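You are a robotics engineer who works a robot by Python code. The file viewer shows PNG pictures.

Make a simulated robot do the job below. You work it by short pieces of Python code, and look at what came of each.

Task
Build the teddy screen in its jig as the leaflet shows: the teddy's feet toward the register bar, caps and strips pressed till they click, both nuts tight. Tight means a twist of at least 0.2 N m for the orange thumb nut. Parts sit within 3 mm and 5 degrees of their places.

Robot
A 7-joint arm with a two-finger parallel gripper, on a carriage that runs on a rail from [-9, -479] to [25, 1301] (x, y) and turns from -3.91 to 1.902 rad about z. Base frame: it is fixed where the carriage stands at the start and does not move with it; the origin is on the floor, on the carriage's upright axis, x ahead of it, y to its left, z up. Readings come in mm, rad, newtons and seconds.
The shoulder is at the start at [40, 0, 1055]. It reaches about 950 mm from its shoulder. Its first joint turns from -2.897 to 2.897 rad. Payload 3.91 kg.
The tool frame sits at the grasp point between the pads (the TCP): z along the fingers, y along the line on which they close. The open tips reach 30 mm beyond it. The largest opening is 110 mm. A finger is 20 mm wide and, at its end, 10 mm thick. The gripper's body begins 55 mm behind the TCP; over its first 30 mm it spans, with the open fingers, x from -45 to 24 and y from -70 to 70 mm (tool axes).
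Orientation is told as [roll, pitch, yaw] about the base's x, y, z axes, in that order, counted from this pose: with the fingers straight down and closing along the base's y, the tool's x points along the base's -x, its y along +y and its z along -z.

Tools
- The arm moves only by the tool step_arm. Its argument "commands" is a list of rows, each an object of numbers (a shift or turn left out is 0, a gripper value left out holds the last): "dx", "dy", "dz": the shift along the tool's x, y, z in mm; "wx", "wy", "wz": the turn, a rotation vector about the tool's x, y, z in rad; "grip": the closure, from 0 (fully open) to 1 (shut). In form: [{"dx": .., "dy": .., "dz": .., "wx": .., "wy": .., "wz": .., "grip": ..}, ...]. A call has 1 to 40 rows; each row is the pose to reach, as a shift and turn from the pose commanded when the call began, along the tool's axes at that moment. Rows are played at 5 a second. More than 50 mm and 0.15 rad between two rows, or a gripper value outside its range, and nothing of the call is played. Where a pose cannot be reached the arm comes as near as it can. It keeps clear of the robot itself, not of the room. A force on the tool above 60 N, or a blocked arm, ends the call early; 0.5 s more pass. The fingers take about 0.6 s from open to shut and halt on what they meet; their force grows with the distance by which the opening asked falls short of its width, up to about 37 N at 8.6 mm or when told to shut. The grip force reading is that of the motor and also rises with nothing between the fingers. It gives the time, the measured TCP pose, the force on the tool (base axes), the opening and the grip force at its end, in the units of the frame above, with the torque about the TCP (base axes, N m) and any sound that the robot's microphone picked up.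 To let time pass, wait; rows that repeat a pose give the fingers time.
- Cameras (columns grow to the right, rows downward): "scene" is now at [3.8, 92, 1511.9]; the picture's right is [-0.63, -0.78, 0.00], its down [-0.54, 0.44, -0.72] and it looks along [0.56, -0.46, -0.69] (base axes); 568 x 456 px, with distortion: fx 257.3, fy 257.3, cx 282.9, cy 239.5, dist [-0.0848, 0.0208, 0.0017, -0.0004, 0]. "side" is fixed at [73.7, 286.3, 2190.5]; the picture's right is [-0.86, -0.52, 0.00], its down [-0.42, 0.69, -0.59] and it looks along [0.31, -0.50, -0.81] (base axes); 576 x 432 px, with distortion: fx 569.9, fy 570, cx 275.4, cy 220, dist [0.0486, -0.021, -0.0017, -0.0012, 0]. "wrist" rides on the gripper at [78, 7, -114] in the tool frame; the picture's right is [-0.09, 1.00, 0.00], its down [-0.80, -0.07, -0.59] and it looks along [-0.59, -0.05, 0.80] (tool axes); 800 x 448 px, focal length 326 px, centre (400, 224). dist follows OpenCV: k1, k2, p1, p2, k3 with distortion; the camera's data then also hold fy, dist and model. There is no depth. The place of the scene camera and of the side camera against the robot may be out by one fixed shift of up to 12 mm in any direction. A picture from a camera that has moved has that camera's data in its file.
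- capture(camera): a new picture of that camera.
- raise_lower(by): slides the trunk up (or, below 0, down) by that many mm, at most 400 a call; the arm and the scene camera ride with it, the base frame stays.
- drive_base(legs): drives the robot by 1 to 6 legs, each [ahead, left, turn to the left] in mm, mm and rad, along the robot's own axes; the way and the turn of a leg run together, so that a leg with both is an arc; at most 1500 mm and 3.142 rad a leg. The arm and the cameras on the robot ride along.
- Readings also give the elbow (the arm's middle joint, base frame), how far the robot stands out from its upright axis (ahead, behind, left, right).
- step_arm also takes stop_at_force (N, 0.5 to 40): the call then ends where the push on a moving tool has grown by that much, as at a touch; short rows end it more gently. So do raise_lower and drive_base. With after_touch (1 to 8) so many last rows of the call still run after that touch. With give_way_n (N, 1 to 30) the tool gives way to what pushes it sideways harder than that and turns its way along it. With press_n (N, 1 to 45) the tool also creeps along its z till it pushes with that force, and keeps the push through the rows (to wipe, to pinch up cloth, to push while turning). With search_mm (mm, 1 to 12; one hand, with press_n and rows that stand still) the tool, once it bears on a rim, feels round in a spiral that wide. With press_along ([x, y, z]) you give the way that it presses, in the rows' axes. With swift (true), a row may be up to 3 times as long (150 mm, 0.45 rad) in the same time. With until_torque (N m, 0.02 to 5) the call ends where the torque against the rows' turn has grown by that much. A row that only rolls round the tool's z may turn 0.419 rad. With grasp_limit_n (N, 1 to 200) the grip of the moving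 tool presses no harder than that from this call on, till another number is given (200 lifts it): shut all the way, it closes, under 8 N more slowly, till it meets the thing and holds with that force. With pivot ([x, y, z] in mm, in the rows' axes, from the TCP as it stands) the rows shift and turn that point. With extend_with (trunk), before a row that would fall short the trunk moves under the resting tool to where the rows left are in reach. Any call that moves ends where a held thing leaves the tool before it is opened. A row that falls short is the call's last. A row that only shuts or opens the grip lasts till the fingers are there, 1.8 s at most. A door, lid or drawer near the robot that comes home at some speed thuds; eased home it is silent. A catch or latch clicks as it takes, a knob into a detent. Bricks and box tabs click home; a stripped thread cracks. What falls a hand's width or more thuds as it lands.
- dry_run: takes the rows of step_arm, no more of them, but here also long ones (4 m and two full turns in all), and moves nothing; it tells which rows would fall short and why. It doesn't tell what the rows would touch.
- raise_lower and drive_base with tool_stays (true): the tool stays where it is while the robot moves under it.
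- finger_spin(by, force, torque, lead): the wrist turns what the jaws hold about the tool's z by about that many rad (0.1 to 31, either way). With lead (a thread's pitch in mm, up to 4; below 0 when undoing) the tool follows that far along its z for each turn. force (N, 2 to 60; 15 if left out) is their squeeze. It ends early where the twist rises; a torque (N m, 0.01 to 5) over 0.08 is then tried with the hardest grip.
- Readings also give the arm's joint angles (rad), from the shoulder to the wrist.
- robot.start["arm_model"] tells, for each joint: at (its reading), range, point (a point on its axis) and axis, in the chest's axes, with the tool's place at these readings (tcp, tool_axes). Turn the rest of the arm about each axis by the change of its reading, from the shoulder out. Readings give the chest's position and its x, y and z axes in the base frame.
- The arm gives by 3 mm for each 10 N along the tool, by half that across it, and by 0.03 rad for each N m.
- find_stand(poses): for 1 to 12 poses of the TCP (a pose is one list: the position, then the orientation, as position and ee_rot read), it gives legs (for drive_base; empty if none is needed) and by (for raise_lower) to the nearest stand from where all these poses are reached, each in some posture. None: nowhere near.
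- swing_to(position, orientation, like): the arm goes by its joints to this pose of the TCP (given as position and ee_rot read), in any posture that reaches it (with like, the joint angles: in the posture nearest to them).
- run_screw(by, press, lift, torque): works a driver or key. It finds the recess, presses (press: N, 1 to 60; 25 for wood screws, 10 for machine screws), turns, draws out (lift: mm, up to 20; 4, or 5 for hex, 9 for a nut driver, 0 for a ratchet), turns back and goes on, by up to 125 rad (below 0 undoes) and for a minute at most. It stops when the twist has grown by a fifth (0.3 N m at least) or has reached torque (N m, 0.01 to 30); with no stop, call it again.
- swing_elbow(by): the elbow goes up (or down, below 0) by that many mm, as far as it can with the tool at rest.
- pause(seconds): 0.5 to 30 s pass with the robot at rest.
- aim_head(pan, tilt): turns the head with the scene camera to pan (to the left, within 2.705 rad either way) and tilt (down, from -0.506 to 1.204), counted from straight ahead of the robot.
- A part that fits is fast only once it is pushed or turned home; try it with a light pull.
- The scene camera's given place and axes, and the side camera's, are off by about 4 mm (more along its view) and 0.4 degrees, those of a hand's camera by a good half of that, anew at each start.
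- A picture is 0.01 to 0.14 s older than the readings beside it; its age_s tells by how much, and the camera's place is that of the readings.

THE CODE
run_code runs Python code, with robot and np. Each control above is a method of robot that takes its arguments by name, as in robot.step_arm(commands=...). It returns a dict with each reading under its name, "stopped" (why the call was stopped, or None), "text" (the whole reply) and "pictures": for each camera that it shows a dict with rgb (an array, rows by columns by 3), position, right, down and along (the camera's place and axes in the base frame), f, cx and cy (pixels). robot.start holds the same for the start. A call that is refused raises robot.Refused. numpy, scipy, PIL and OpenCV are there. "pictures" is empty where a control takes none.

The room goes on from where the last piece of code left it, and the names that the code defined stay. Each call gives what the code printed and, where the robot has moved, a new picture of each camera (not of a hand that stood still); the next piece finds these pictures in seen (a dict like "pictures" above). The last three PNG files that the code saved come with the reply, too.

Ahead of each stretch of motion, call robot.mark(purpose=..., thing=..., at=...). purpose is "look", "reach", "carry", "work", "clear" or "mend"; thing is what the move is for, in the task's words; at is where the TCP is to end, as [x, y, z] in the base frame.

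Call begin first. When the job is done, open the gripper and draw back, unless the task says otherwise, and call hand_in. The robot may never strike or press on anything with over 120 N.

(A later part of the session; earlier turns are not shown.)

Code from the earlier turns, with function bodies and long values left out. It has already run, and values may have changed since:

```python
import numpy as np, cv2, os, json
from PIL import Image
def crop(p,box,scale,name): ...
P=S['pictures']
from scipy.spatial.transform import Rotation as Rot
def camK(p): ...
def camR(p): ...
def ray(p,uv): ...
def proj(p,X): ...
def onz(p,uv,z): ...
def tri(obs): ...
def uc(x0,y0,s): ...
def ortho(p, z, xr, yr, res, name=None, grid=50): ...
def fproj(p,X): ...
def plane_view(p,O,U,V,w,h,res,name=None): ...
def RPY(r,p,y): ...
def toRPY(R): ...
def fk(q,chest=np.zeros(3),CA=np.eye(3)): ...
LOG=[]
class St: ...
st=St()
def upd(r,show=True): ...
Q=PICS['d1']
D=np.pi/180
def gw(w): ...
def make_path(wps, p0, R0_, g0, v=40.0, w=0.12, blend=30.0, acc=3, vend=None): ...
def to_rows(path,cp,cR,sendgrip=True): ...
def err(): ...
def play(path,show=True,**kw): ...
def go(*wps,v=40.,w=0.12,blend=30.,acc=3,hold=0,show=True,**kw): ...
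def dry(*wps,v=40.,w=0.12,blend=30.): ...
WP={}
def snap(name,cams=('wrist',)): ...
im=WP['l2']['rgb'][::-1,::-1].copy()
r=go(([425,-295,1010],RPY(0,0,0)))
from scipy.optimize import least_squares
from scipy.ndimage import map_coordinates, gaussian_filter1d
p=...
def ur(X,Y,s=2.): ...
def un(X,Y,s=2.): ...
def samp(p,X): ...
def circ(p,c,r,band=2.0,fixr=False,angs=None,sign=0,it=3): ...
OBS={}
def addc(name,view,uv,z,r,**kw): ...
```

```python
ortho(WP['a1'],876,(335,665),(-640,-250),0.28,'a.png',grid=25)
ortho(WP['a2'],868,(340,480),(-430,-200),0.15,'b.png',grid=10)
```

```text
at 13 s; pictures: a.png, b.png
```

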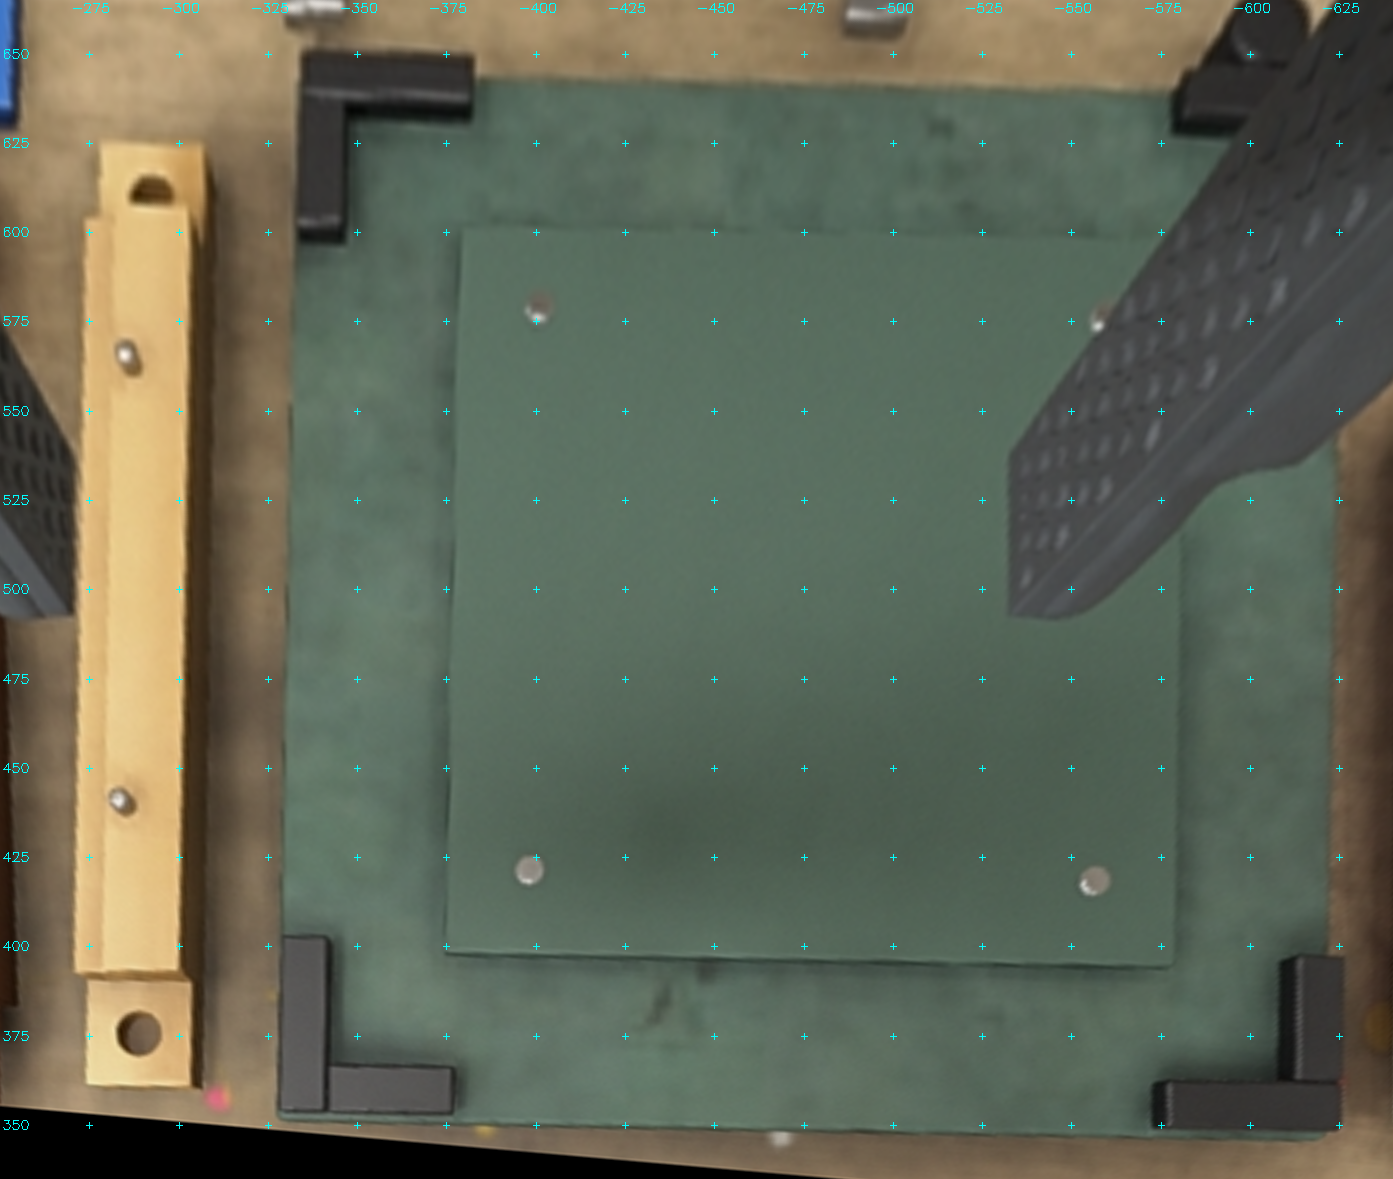

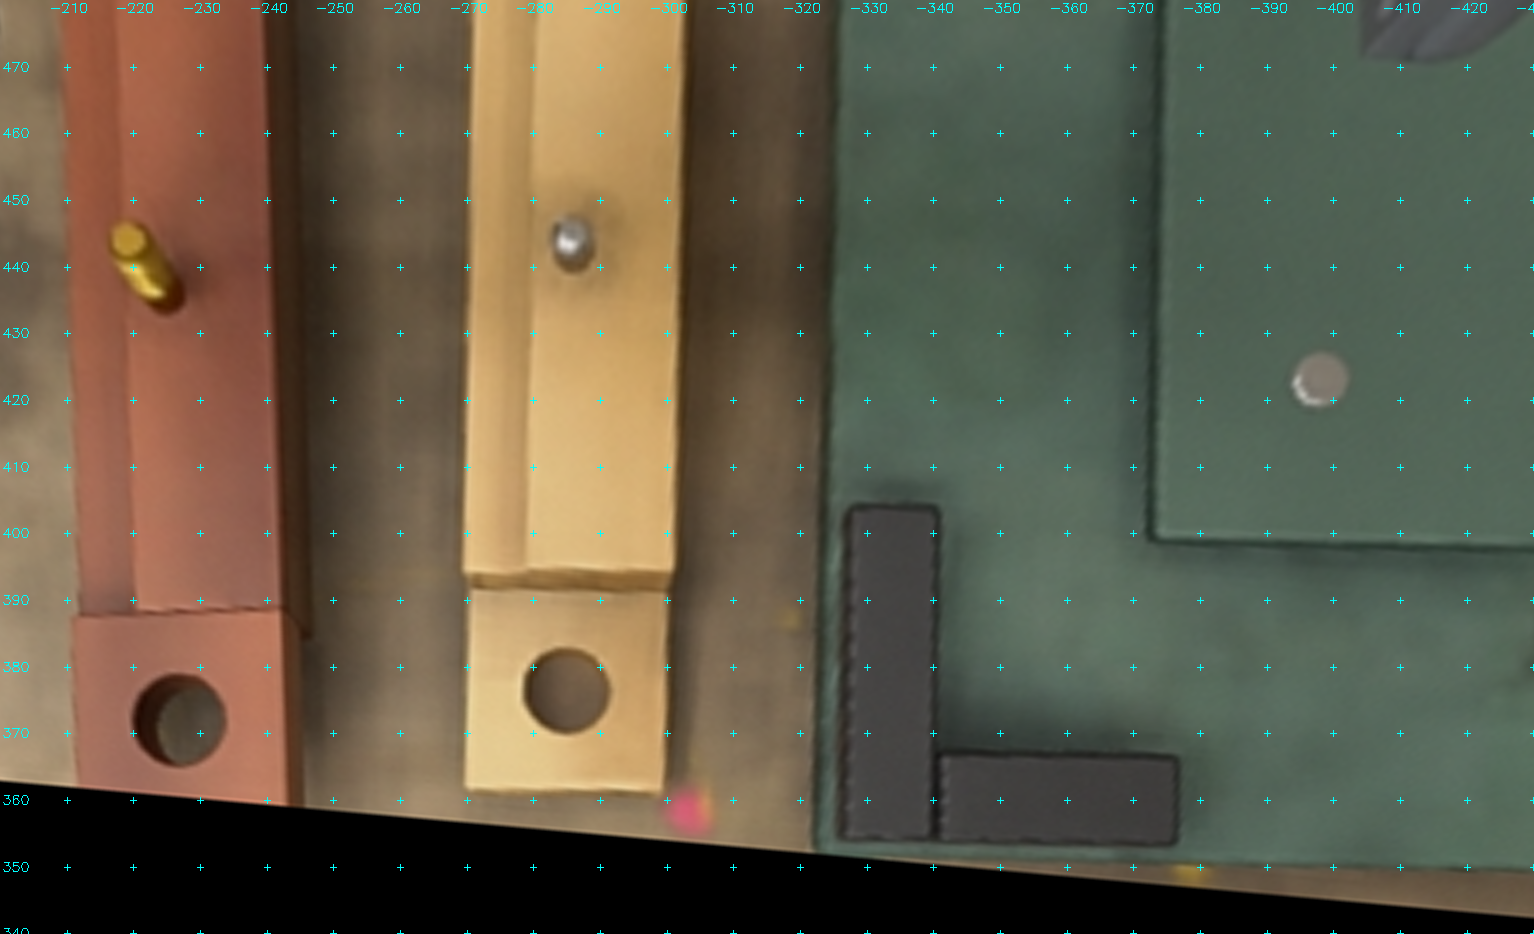

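```python
names=list(WP)
ttc=np.mean([WP[k]['tR'].T@(WP[k]['position']-WP[k]['tp']) for k in names],0)
Rtc=Rot.from_matrix(np.array([WP[k]['tR'].T@camR(WP[k]) for k in names])).mean().as_matrix()
print(ttc,Rot.from_matrix(Rtc).as_rotvec().round(4).tolist())
def mkcam(p,t,R): 
    q=dict(p); q['position']=t; q['right'],q['down'],q['along']=R[:,0],R[:,1],R[:,2]; return q
def overlay(p,lines,box,s,name,flip=False,pts=None):
    x0,y0,x1,y1=[int(b) for b in box]; x0=max(x0,0);y0=max(y0,0)
    im=cv2.resize(p['rgb'][y0:y1,x0:x1],None,fx=s,fy=s,interpolation=cv2.INTER_CUBIC)
    for L in lines:
        uv=(fproj(p,np.array(L,float))-[x0,y0]+.5)*s-.5
        cv2.polylines(im,[np.round(uv*16).astype(np.int32)],False,(0,255,255),1,cv2.LINE_AA,4)
    if pts is not None:
        for q in pts:
            q=(np.array(q)-[x0,y0]+.5)*s-.5; cv2.circle(im,(int(q[0]*16),int(q[1]*16)),24,(255,0,0),-1,cv2.LINE_AA,4)
    if flip: im=im[::-1,::-1]
    if name: Image.fromarray(im).save(name)
    return im
pc=mkcam(WP['l1'],ttc,Rtc); pc['cx']=399.5; pc['cy']=223.5
L=[[(10,s*55,-50),(10,s*55,30),(-10,s*55,30),(-10,s*55,-50)] for s in(1,-1)]+[[(10,s*55,30),(10,s*65,30),(10,s*65,0)] for s in (1,-1)]
a=overlay(pc,L,(170,160,310,300),6,None); b=overlay(pc,L,(500,140,640,280),6,None)
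Image.fromarray(np.hstack([a,b])).save('a.png')
```

```text
[  77.6     6.71 -113.9 ] [-0.4821, -0.5266, 1.5962]
at 13 s; pictures: a.png
```

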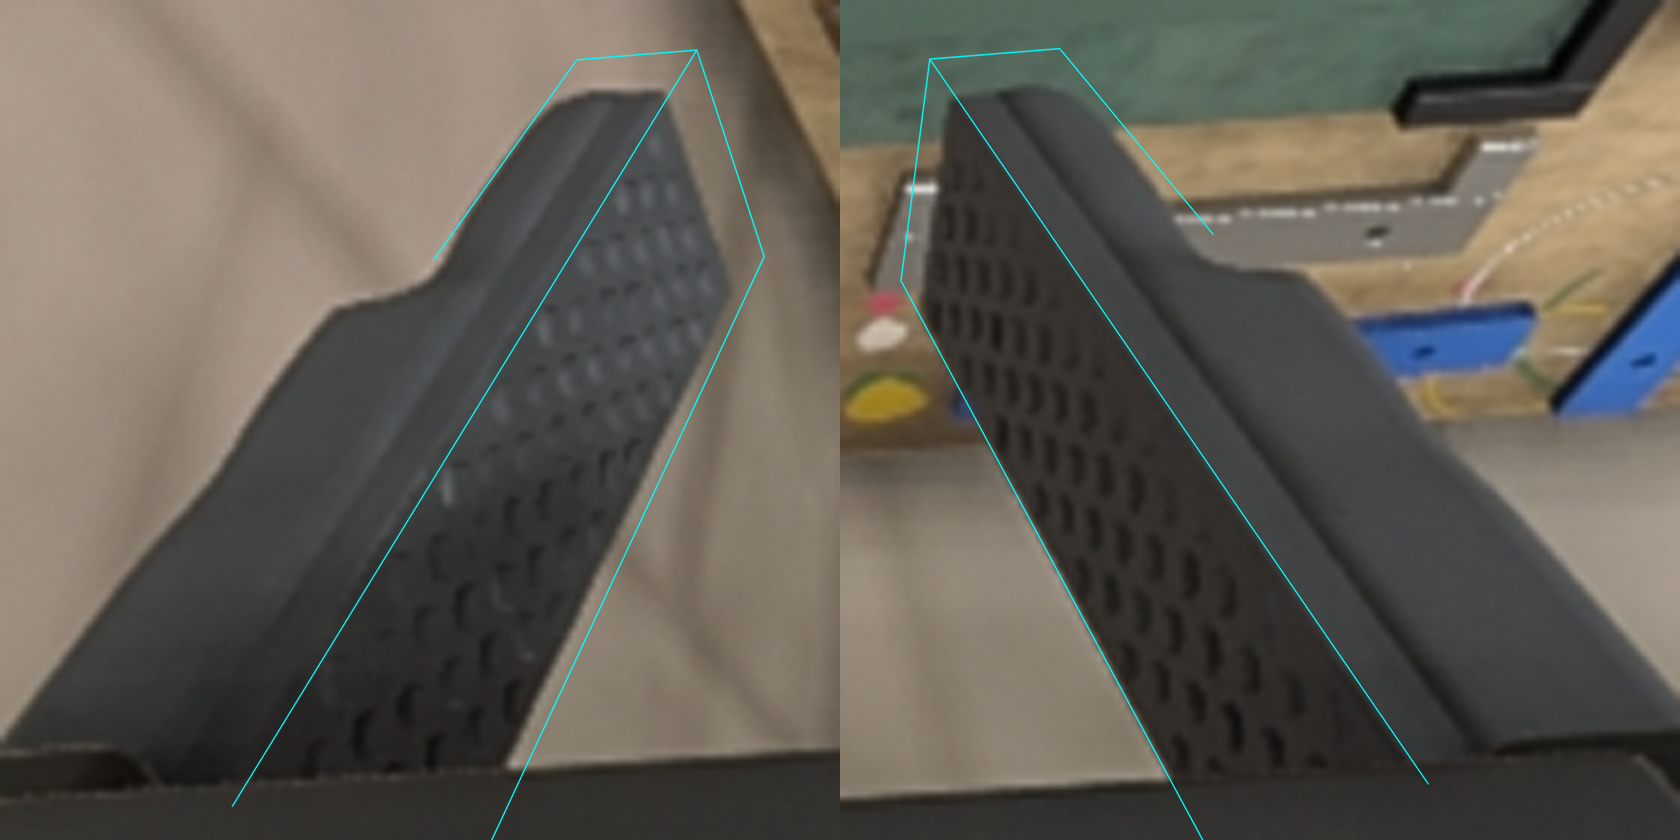

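```python
fl=uc(170,160,6); fr=uc(500,140,6)
FT_uv=np.array([fl(666,92),fl(732,293),fr(949-840,98),fr(922-840,310)])
FT=np.array([(10,-55,30),(-10,-55,30),(10,55,30),(-10,55,30)],float)
s=least_squares(lambda x:(fproj(mkcam(pc,ttc+x,Rtc),FT)-FT_uv).ravel(),np.zeros(3)); print('finger only',s.x,s.fun)
for zt in (30,28,26,25): print(zt,onz(pc,FT_uv,zt).round(2).tolist())
# gripper mask for open fingers
def gmask(w=110):
    m=np.ones((448,800),np.uint8)
    cv2.fillPoly(m,[np.array([(0,448),(60,440),(100,365),(104,345),(150,283),(200,283),(640,258),(680,262),(700,350),(750,440),(800,448)],np.int32)],0)
    for sg in (1,-1):
        pts=np.array([(x,sg*(w/2+y),z) for x in(-12,12) for y,z in((-2,31),(12,31),(20,0),(-2,-60),(24,-60))],float)
        cv2.fillConvexPoly(m,cv2.convexHull(fproj(pc,pts).astype(np.int32)),0)
    return m
def patch(p,X,n=21,res=None):
    res=res or 1.0
    g=(np.arange(n)-(n-1)/2)*res; A,B=np.meshgrid(g,g,indexing='ij')
    return np.stack([X[0]+A,X[1]+B,np.full_like(A,X[2])],-1)
def vis(p,G,m):
    uv=fproj(p,G.reshape(-1,3)); ok=(uv[:,0]>2)&(uv[:,0]<797)&(uv[:,1]>2)&(uv[:,1]<445)
    return ok.all() and m[uv[:,1].astype(int),uv[:,0].astype(int)].all()
def bsamp(p,G):
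    uv=fproj(p,G.reshape(-1,3)).reshape(G.shape[:2]+(2,)).astype(np.float32)
    return cv2.remap(p['rgb'].astype(np.float32),uv[...,0],uv[...,1],cv2.INTER_CUBIC)
def match(pr,po,X,half=9,srch=6,res=.25):
    n=int(2*half/res)+1; N=int(2*(half+srch)/res)+1
    T=bsamp(pr,patch(pr,X,n,res)); I=bsamp(po,patch(po,X,N,res))
    T=cv2.GaussianBlur(T,(0,0),3);I=cv2.GaussianBlur(I,(0,0),3)
    c=cv2.matchTemplate(I,T,cv2.TM_CCOEFF_NORMED); i,j=np.unravel_index(c.argmax(),c.shape)
    if min(i,j)==0 or max(i,j)==c.shape[0]-1: return None,0
    di=.5*(c[i-1,j]-c[i+1,j])/(c[i-1,j]-2*c[i,j]+c[i+1,j]); dj=.5*(c[i,j-1]-c[i,j+1])/(c[i,j-1]-2*c[i,j]+c[i,j+1])
    o=(c.shape[0]-1)/2
    return np.array(X)+[(i+di-o)*res,(j+dj-o)*res,0],c[i,j]
for k in WP: WP[k]['cx']=399.5; WP[k]['cy']=223.5; WP[k].setdefault('w',110)
a=ortho(WP['l1'],858,(330,840),(-880,-50),0.55,'a.png')
b=ortho(WP['a1'],858,(330,840),(-880,-50),0.55,'b.png')
```

```text
finger only [-0.43  0.45  6.96] [-0.31 -1.03  0.7   0.67  0.19 -1.02 -0.55  1.53]
30 [[6.44, -58.63, 30.0], [-13.56, -58.86, 30.0], [6.49, 56.96, 30.0], [-13.11, 57.16, 30.0]]
28 [[7.43, -57.72, 28.0], [-12.29, -57.95, 28.0], [7.48, 56.26, 28.0], [-11.85, 56.46, 28.0]]
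26 [[8.42, -56.81, 26.0], [-11.02, -57.04, 26.0], [8.46, 55.56, 26.0], [-10.59, 55.75, 26.0]]
25 [[8.91, -56.36, 25.0], [-10.39, -56.59, 25.0], [8.96, 55.22, 25.0], [-9.96, 55.4, 25.0]]
at 13 s; pictures: a.png, b.png
```

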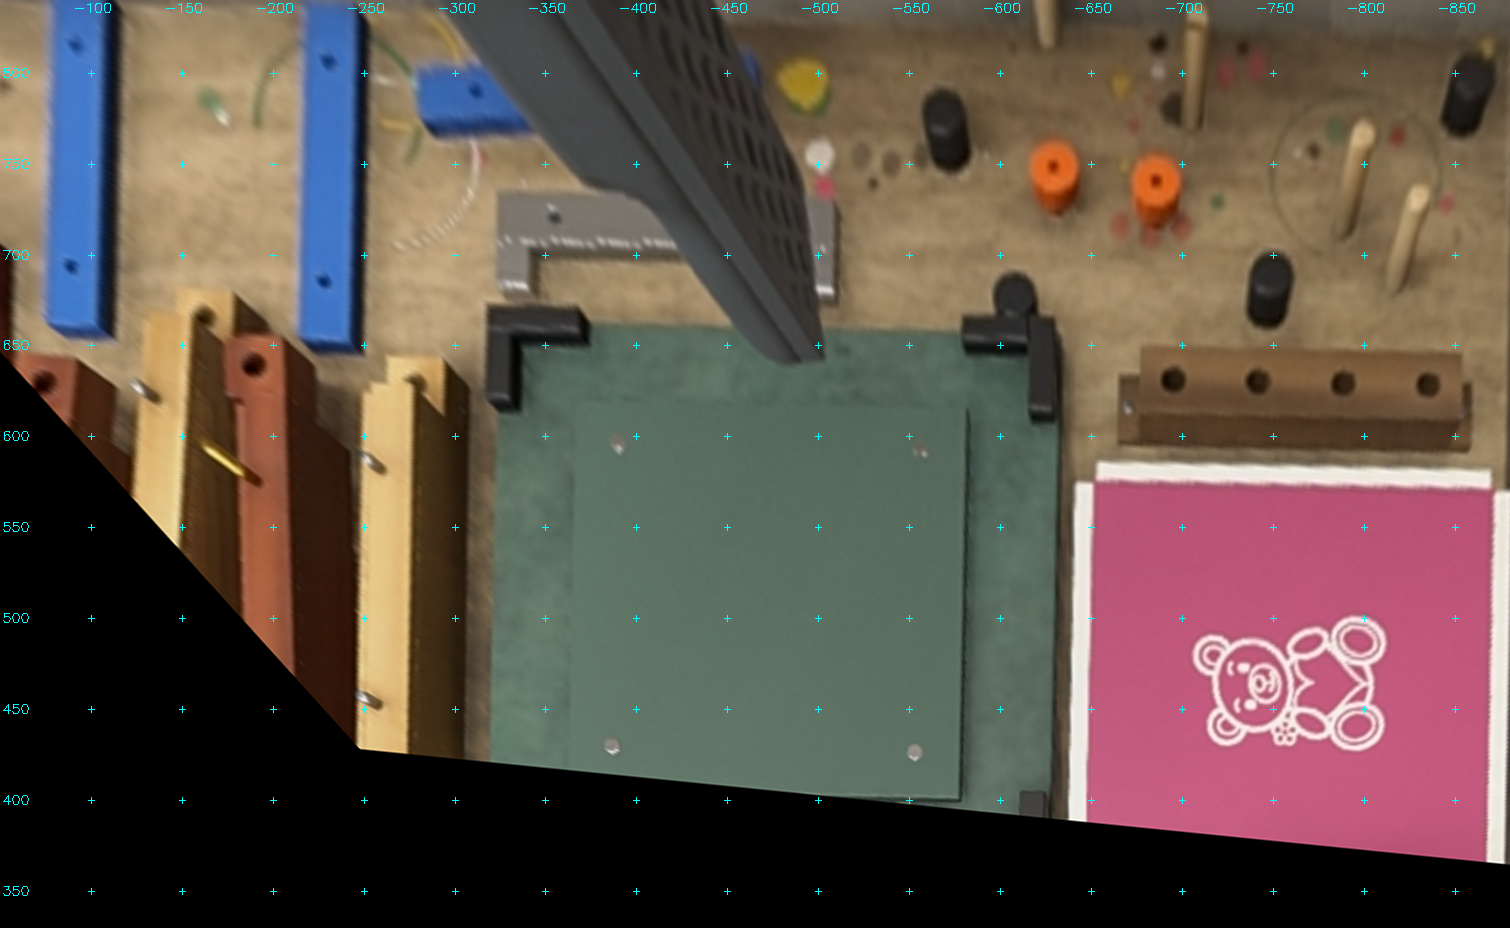

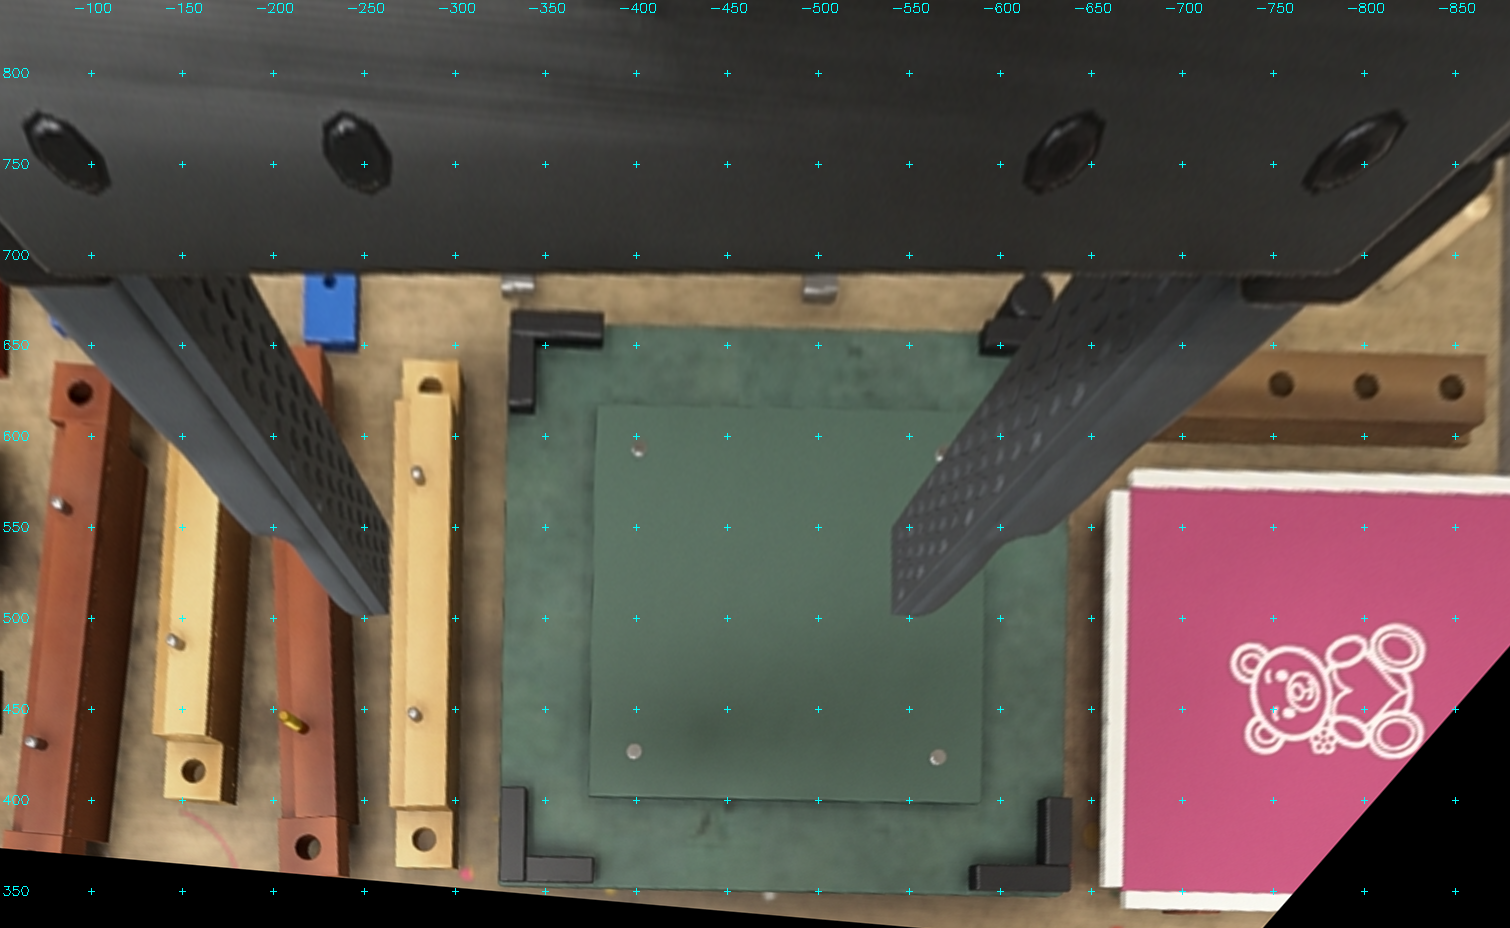

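```python
def feat(name,ref,X858,z,views,half=8,srch=7,z0=858,thr=.8):
    p=WP[ref]; uv=fproj(p,[X858[0],X858[1],z0])[0]; X=onz(p,uv,z)[0]
    o={ref:uv}; out=[]
    for v in views:
        q=WP[v]
        if v==ref or not vis(q,patch(q,X,5,half/2.2),gmask(q['w'])): continue
        Y,c=match(p,q,X,half,srch)
        if Y is not None and c>thr: o[v]=fproj(q,Y)[0]; out.append((v,(Y-X)[:2].round(1).tolist(),round(float(c),2)))
    print(name,X,out)
    if len(o)>1: OBS[name]=o
VV=['s0','d1','l1','a1','a2']
OBS={}
F=[('s1','a1',(427,-399),871),('s2','a1',(424,-566),871),('s3','a1',(592,-401),871),('s4','l1',(592,-556),871),
('pl1','a1',(402,-374),871),('pl2','a1',(398,-588),871),
('pAn','a1',(378,-283),868),('rAn','a1',(374,-219),880),('pBn','a1',(416,-156),868),
('pink','a1',(360,-306),856),('smudge','a1',(388,-437),864),
('nose','a1',(460,-765),887),('ear1','a1',(476,-737),887),('ear2','a1',(436,-745),887),('foot1','a1',(483,-817),887),('flower','a1',(433,-778),887),
('mc1','a1',(571,-671),887),('mc2','a1',(350,-666),887),
('rk2','a1',(628,-754),880),('rk3','a1',(628,-801),880),('rk1','l1',(631,-695),880),('b2n','l1',(685,-228),862),
('blk1','a1',(404,-331),876),('blk2','a1',(364,-372),876),('blk3','a1',(398,-629),876),('blk4','a1',(357,-592),876)]
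for n,ref,xy,z in F: feat(n,ref,xy,z,VV)
HE=np.zeros(7)
def basepose(p):
    # mean of the two noisy reports of the tool pose
    if 'bp' not in p:
        Rc=np.stack([p['right'],p['down'],p['along']],1); u,s_,vt=np.linalg.svd(Rc); Rt2=u@vt@Rtc.T
        Rm=Rot.from_matrix(np.array([p['tR'],Rt2])).mean().as_matrix()
        p['bp']=((p['tp']+p['position']-Rm@ttc)/2,Rm)
    return p['bp']
def cam(p,he=None,d=None):
    if isinstance(p,str): p=WP[p]
    he=HE if he is None else he; d=p.get('d',np.zeros(6)) if d is None else d
    t,R=basepose(p); R=Rot.from_rotvec(d[3:]*1e-3).as_matrix()@R; t=t+d[:3]
    q=mkcam(p,t+R@(ttc+he[:3]),R@Rot.from_rotvec(he[3:6]*1e-3).as_matrix()@Rtc); q['f']=325.9*(1+he[6]*1e-3); q['t']=t; q['R']=R
    return q
def BA(sf=0.01,fing=None,verbose=True,sp=.3,sr=1.2,zfix={}):
    ns=[n for n in OBS if len(OBS[n])>1]; vs=sorted({v for n in ns for v in OBS[n]})
    X0=np.array([tri([(cam(v),uv) for v,uv in OBS[n].items()])[0] for n in ns])
    idx={v:[i for i,n in enumerate(ns) if v in OBS[n]] for v in vs}; uvs={v:np.array([OBS[ns[i]][v] for i in idx[v]]) for v in vs}
    def f(x):
        he=x[:7]; ds=x[7:7+6*len(vs)].reshape(-1,6); X=x[7+6*len(vs):].reshape(-1,3)
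        out=[((fproj(cam(v,he,ds[j]),X[idx[v]])-uvs[v])/.25).ravel() for j,v in enumerate(vs)]
        out+=[he/np.array([2.5,2.5,3.5,4,4,4,sf]),(ds/np.array([sp]*3+[sr]*3)).ravel()]
        out+=[np.array([(X[ns.index(n),2]-z)/s_ for n,(z,s_) in zfix.items()])]
        if fing is not None:
            q=mkcam(pc,ttc+he[:3],Rot.from_rotvec(he[3:6]*1e-3).as_matrix()@Rtc); q['f']=325.9*(1+he[6]*1e-3)
            A=onz(q,FT_uv,fing); out+=[np.array([A[:,1].mean()/.25])]
        return np.concatenate(out)
    s=least_squares(f,np.r_[HE,np.zeros(6*len(vs)),X0.ravel()],loss='soft_l1',f_scale=2)
    cov=np.linalg.inv(s.jac.T@s.jac); he=s.x[:7]; ds=s.x[7:7+6*len(vs)].reshape(-1,6); X=s.x[7+6*len(vs):].reshape(-1,3)
    print('he',he,'+-',np.sqrt(np.diag(cov))[:7],'cost',round(s.cost,1),'n',sum(len(i) for i in idx.values()))
    if verbose:
        for j,v in enumerate(vs): print(v,ds[j],'rms',np.sqrt(np.mean((fproj(cam(v,he,ds[j]),X[idx[v]])-uvs[v])**2)).round(2))
        for n,x in zip(ns,X): print(n,x,list(OBS[n]))
    return he,dict(zip(vs,ds)),dict(zip(ns,X))
_=BA(sf=10,verbose=False); _=BA(sf=10,fing=27,verbose=False); he,ds,XX=BA(fing=27)
```

```text
s1 [ 423.39 -398.42  871.  ] [('l1', [-1.3, 1.0], 0.93), ('a2', [-0.7, 1.9], 0.97)]
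s2 [ 420.51 -559.09  871.  ] [('l1', [-1.1, 0.9], 0.93), ('a2', [-0.7, 2.7], 0.93)]
s3 [ 582.14 -400.34  871.  ] [('l1', [-0.2, -0.0], 0.93), ('a2', [-1.8, 1.4], 0.97)]
s4 [ 579.11 -560.35  871.  ] []
pl1 [ 399.34 -374.37  871.  ] [('a2', [-1.0, 2.5], 0.87)]
pl2 [ 395.49 -580.25  871.  ] []
pAn [ 376.66 -285.94  868.  ] [('s0', [0.3, -0.6], 0.96), ('d1', [-1.4, 0.4], 0.93), ('a2', [-0.5, 1.3], 0.99)]
rAn [ 371.3  -229.57  880.  ] [('s0', [2.6, -0.9], 0.93), ('d1', [0.8, 2.4], 0.91), ('a2', [-0.3, 0.5], 0.95)]
pBn [ 413.55 -162.64  868.  ] [('d1', [-1.6, -0.0], 0.95), ('a2', [-0.3, 1.0], 0.99)]
pink [ 360.16 -305.55  856.  ] [('s0', [-1.6, -0.5], 0.89), ('d1', [-3.4, -0.8], 0.94)]
smudge [ 387.02 -436.07  864.  ] [('s0', [0.5, 0.1], 0.97), ('a2', [-1.0, 1.7], 0.99)]
nose [ 449.17 -732.75  887.  ] [('l1', [-3.7, -6.4], 0.97)]
ear1 [ 463.81 -707.12  887.  ] [('l1', [-3.6, -6.5], 0.97)]
ear2 [ 427.2  -714.44  887.  ] [('l1', [-3.7, -6.4], 0.98)]
foot1 [ 470.22 -780.35  887.  ] [('l1', [-3.8, -6.7], 0.99)]
flower [ 424.45 -744.65  887.  ] [('l1', [-3.8, -6.4], 0.99)]
mc1 [ 550.78 -646.7   887.  ] []
mc2 [ 348.47 -642.13  887.  ] []
rk2 [ 609.   -730.24  880.  ] []
rk3 [ 609.   -774.23  880.  ] []
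rk1 [ 606.92 -694.29  880.  ] []
b2n [ 680.05 -232.8   862.  ] []
blk1 [ 400.22 -333.77  876.  ] []
blk2 [ 362.31 -372.61  876.  ] []
blk3 [ 394.53 -616.12  876.  ] []
blk4 [ 355.68 -581.07  876.  ] []
he [ 2.32 -0.03  2.03  0.64 -0.23 -0.63 -4.09] +- [2.44 2.5  1.9  1.85 2.03 1.53 3.83] cost 9.4 n 38
he [ 2.36  0.62  2.04  0.59 -0.22 -0.64 -4.05] +- [2.44 0.39 1.9  1.85 2.03 1.53 3.83] cost 9.4 n 38
he [ 3.28  0.52  1.3   0.07 -0.87 -1.42 -0.  ] +- [2.48 0.38 1.76 1.81 1.94 1.32 0.01] cost 9.9 n 38
a1 [ 0.02  0.08 -0.06  0.06 -0.13 -0.35] rms 0.11
a2 [-0.05 -0.2   0.12 -0.74 -0.2   0.03] rms 0.11
d1 [ 0.09 -0.05  0.05  0.12 -0.72 -0.57] rms 0.12
l1 [ 0.04 -0.03 -0.1  -0.42  0.37 -0.07] rms 0.11
s0 [-0.1   0.2  -0.    0.98  0.5   0.98] rms 0.11
s1 [ 419.53 -397.21  869.54] ['a1', 'l1', 'a2']
s2 [ 417.   -557.8   869.56] ['a1', 'l1', 'a2']
s3 [ 578.81 -399.56  869.03] ['a1', 'l1', 'a2']
pl1 [ 395.68 -373.22  867.79] ['a1', 'a2']
pAn [ 372.64 -285.21  867.46] ['a1', 's0', 'd1', 'a2']
rAn [ 366.96 -230.33  882.16] ['a1', 's0', 'd1', 'a2']
pBn [ 409.35 -162.31  867.41] ['a1', 'd1', 'a2']
pink [ 356.3  -304.27  853.44] ['a1', 's0', 'd1']
smudge [ 382.8  -434.55  864.07] ['a1', 's0', 'a2']
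nose [ 448.31 -739.69  878.19] ['a1', 'l1']
ear1 [ 463.31 -713.56  878.09] ['a1', 'l1']
ear2 [ 425.83 -720.99  878.15] ['a1', 'l1']
foot1 [ 469.93 -788.54  878.09] ['a1', 'l1']
flower [ 423.02 -751.9   878.13] ['a1', 'l1']
at 13 s; pictures: none, as the robot has not moved
```

```python
HE=he.copy(); HE[0]=1.5
def adopt(he,ds):
    global HE
    HE=he.copy()
    for v,d in ds.items(): WP[v]['d']=d
adopt(he,ds)
def frame(c,deg): 
    a=deg*D; return np.array(c[:2],float),np.array([[np.cos(a),-np.sin(a)],[np.sin(a),np.cos(a)]])
def L2W(Fr,xy,z): 
    xy=np.array(xy,float); w=xy@Fr[1].T+Fr[0]; return np.concatenate([w,np.full(w.shape[:-1]+(1,),z)],-1)
def W2L(Fr,X): return (np.array(X,float)[...,:2]-Fr[0])@Fr[1]
def edge(p,Fr,axis,val,rng,z,band=3,sign=0,n=15,chan=None):
    # edge at local coordinate[axis]=val, running over rng in the other coordinate
    t=np.linspace(rng[0],rng[1],n); s_=np.arange(-band,band,.05)+val
    T,Sg=np.meshgrid(t,s_,indexing='ij'); xy=np.stack([Sg,T] if axis==0 else [T,Sg],-1)
    v=samp(p,L2W(Fr,xy,z)); g=gaussian_filter1d(v,5,axis=1,order=1)
    m=np.linalg.norm(g,axis=-1) if sign==0 else sign*(g.sum(-1) if chan is None else g@np.array(chan,float))
    e=s_[m.argmax(1)]; tm=t.mean()
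    s=least_squares(lambda x:x[0]+x[1]*(t-tm)-e,[np.median(e),0],loss='soft_l1',f_scale=.1)
    return round(s.x[0],2),round(s.x[1]/D,2),round(float(np.median(np.abs(s.fun))),2)
def lview(p,Fr,z,xr,yr,res,name=None,grid=10,lines=()):
    if isinstance(p,str): p=cam(p)
    xs=np.arange(xr[1],xr[0],-res); ys=np.arange(yr[1],yr[0],-res); Y,X=np.meshgrid(ys,xs)
    im=np.clip(bsamp(p,L2W(Fr,np.stack([X,Y],-1),z)),0,255).astype(np.uint8)
    if grid:
        for gx in np.arange(np.ceil(xr[0]/grid)*grid,xr[1],grid):
            r=int(round((xr[1]-gx)/res)); cv2.putText(im,str(int(gx)),(2,r+4),0,.4,(0,255,255),1)
            for gy in np.arange(np.ceil(yr[0]/grid)*grid,yr[1],grid):
                c=int(round((yr[1]-gy)/res)); cv2.drawMarker(im,(c,r),(0,255,255),cv2.MARKER_CROSS,5,1)
        for gy in np.arange(np.ceil(yr[0]/grid)*grid,yr[1],grid):
            c=int(round((yr[1]-gy)/res)); cv2.putText(im,str(int(gy)),(c-14,12),0,.4,(0,255,255),1)
    for L in lines:
        L=np.array(L,float); q=np.c_[(yr[1]-L[:,1])/res,(xr[1]-L[:,0])/res]
        cv2.polylines(im,[np.round(q*16).astype(np.int32)],False,(255,255,0),1,cv2.LINE_AA,4)
    if name: Image.fromarray(im).save(name)
    return im
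J=frame((497.9,-478.7),-0.95)
def corners(v,z,res=.14,Fr=None):
    Fr=Fr or J
    ims=[[lview(v,Fr,z,sorted((sx*85,sx*160)),sorted((sy*75,sy*160)),res) for sy in (1,-1)] for sx in (1,-1)]
    return np.vstack([np.hstack(r) for r in ims])
Image.fromarray(corners('a1',873.5)).save('a.png')
Image.fromarray(corners('l1',873.5)).save('b.png')
for v in ('a1','a2','l1'):
    c=cam(v)
    print(v,'plate front',edge(c,J,0,-103,(-90,90),868.5,sign=1),'left',edge(c,J,1,103,(-90,20),868.5,sign=-1),'right',edge(c,J,1,-103,(-90,-30) if v!='l1' else (-70,90),868.5,sign=1))
RA=frame((492.6,-286.5),-0.6)
for v in ('a1','a2'):
    c=cam(v); print(v,'right top edge',edge(c,RA,1,-15,(-100,90),881.5,sign=1),'left edge',edge(c,RA,1,15,(-100,-20),878.5,sign=-1),'near end',edge(c,RA,0,-135,(-12,12),867.5,sign=1),'far end',edge(c,RA,0,135,(-12,12),867.5,sign=-1))
lview('a1',RA,867.5,(-145,145),(-30,30),.25,'c.png')
```

```text
a1 plate front (np.float64(-103.41), np.float64(0.05), 0.03) left (np.float64(103.82), np.float64(-0.01), 0.18) right (np.float64(-103.59), np.float64(0.15), 0.08)
a2 plate front (np.float64(-103.6), np.float64(0.09), 0.05) left (np.float64(103.94), np.float64(-0.1), 0.04) right (np.float64(-104.18), np.float64(0.01), 0.12)
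l1 plate front (np.float64(-103.53), np.float64(-0.14), 0.59) left (np.float64(104.57), np.float64(0.06), 0.29) right (np.float64(-103.1), np.float64(-0.01), 0.11)
a1 right top edge (np.float64(-15.17), np.float64(-0.25), 0.06) left edge (np.float64(14.83), np.float64(-0.29), 0.06) near end (np.float64(-134.32), np.float64(-0.01), 0.08) far end (np.float64(135.52), np.float64(3.0), 0.07)
a2 right top edge (np.float64(-15.3), np.float64(-0.17), 0.08) left edge (np.float64(14.81), np.float64(-0.25), 0.07) near end (np.float64(-134.23), np.float64(-0.34), 0.05) far end (np.float64(134.53), np.float64(-0.14), 1.78)
at 13 s; pictures: a.png, b.png, c.png
```

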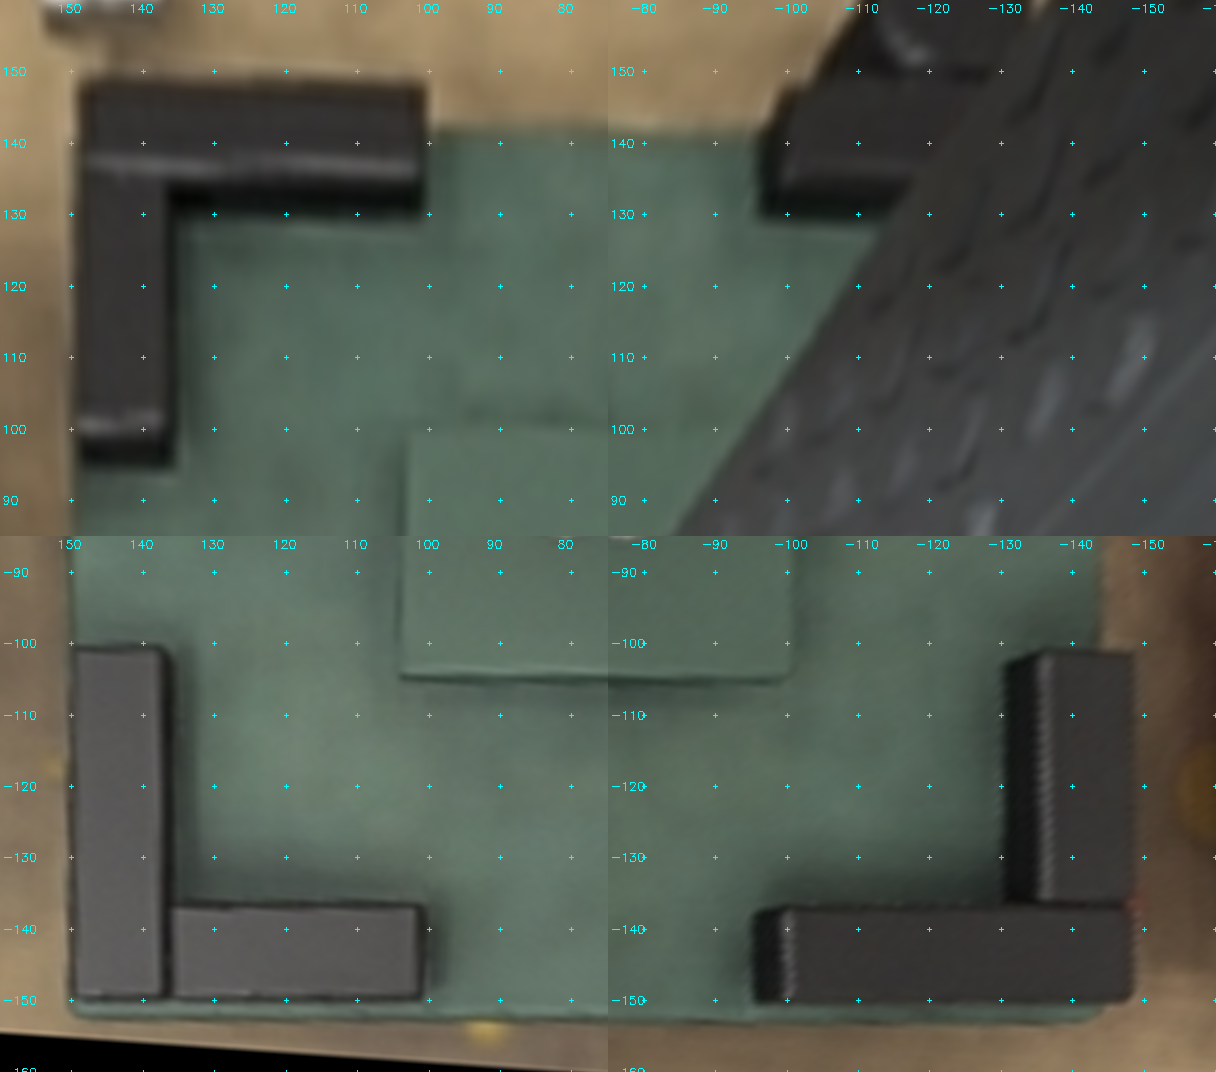

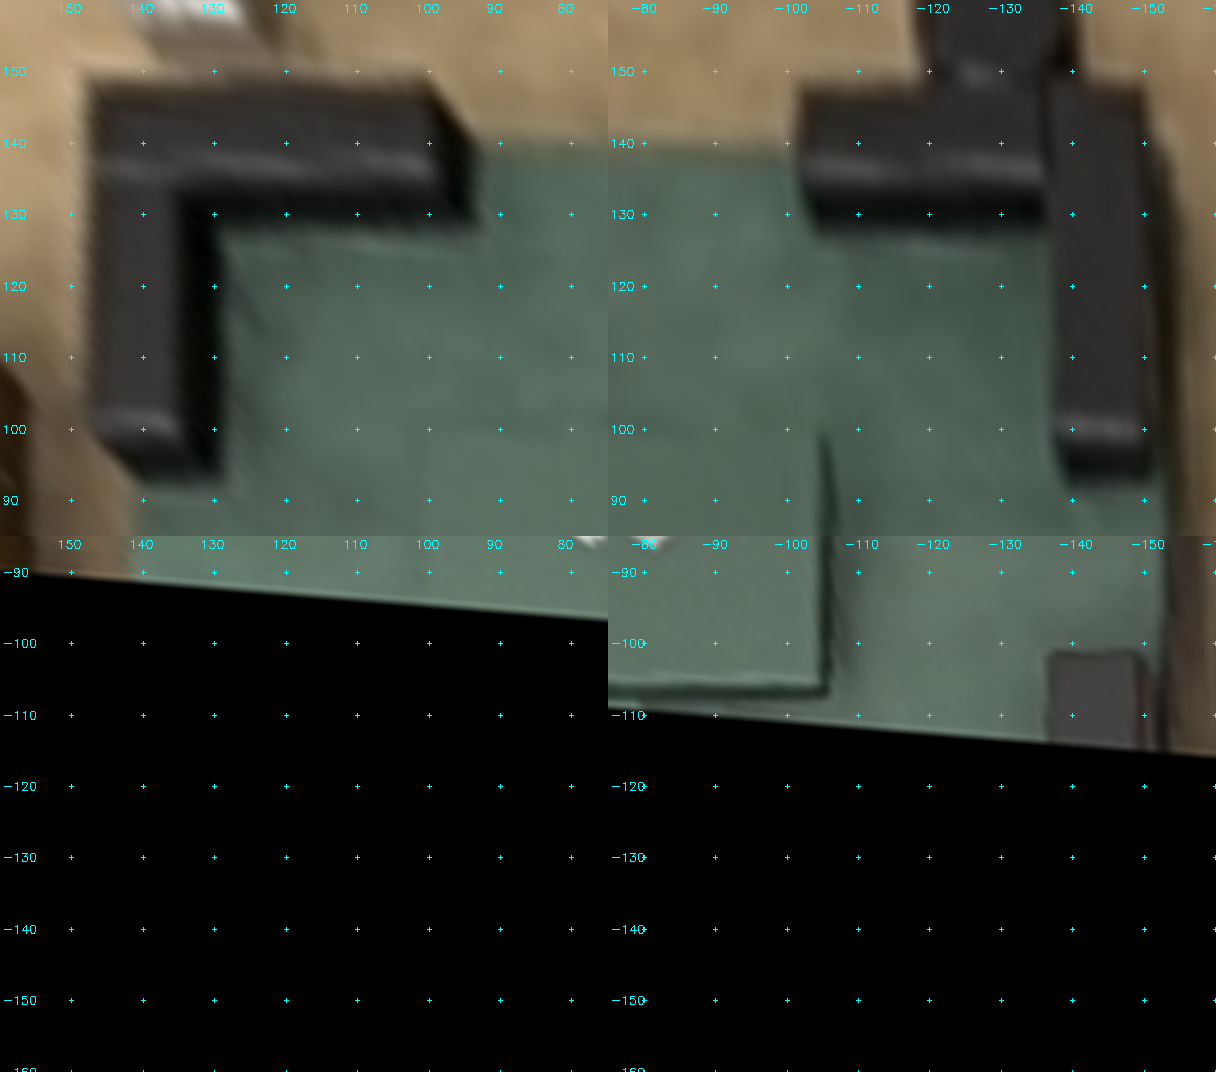

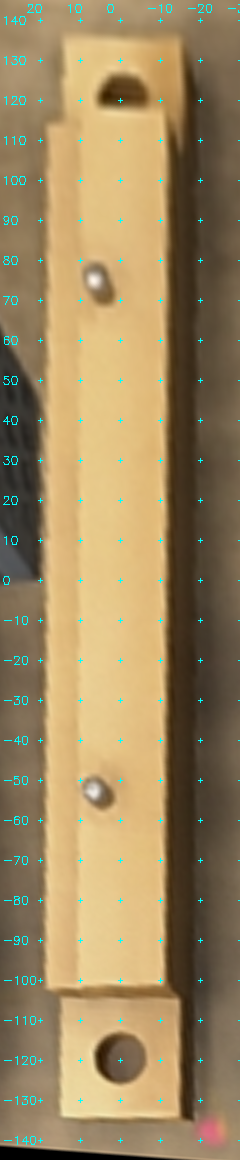

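```python
for l in LOG:
    t,R,_,_=fk(l['joint angles'],np.array(l['chest position']),np.array(l['chest axes']).T)
    print((np.array(l['position'])-t).round(2),(Rot.from_matrix(RPY(*l['ee_rot'])@R.T).as_rotvec()*1e3).round(1))
def snap(name,save=None,flip=True):
    r=robot.capture(camera='wrist'); p=r['pictures']['wrist']; p['tp']=st.p.copy(); p['tR']=st.R.copy(); p['cp']=st.cp.copy(); p['cR']=st.cR.copy(); p['q']=st.r['joint angles']
    p['cx']=399.5;p['cy']=223.5;p['w']=st.r['gripper_width']; p['rd']={k:v for k,v in st.r.items() if k!='pictures'}; WP[name]=p; t,R=basepose(p)
    print('  snap',name,t,(toRPY(R)/D).round(2),'-cmd',t-st.cp,(Rot.from_matrix(R@st.cR.T).as_rotvec()*1e3).round(1))
    if save: Image.fromarray(p['rgb'][::-1,::-1] if flip else p['rgb']).resize((1600,896),Image.LANCZOS).save(save)
    return p
def sync(name):
    c=cam(name); st.cp=c['t'].copy(); st.cR=c['R'].copy()
sync('a2'); print(st.cp,toRPY(st.cR))
r=go(([493,-286.7,945],RPY(0,0,-0.83*D),gw(47)))
p=snap('a3','a.png')
```

```text
[ 1.56 -0.72 -0.77] [ 0.1  2.9 -1.9]
[ 0.87  0.75 -0.98] [ 0.1  3.  -1.5]
[ 0.86  0.75 -0.97] [ 0.1  2.9 -1.5]
[ 1.03 -0.75  1.03] [-1.  -2.  -0.1]
[ 0.35 -0.41 -1.14] [1.6 1.9 1.6]
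[-0.83 -0.02 -0.96] [-0.8  0.4 -1.6]
[-0.57 -0.28 -1.59] [-1.5 -0.4  1.1]
[ 423.12 -295.2  1009.38] [-0. -0. -0.]
t 14.6 p [494.3, -286.7, 947.3] rpy [-0.001, 0.004, -0.008] F [-0.2, 0.0, 0.3] T [0.03, 0.03, -0.01] w 46.9 ff 0.0 stop None
    joints allow a turn about the tool's z of : [3.665, -4.014]
   meas-cmd [1.3 0.  2.3] [-0.001, 0.004, 0.0065] q [-0.079, 0.426, 0.094, 1.953, -0.056, 0.77, 0.213] elbow [224.0, -340.6, 1386.9] chest [-6.9, -359.8, 1055.8]
  snap a3 [ 493.88 -286.87  947.78] [-0.06  0.19 -0.46] -cmd [ 0.88 -0.17  2.78] [-0.9  3.3  6.4]
at 15 s; pictures: scene, wrist, side, a.png
```

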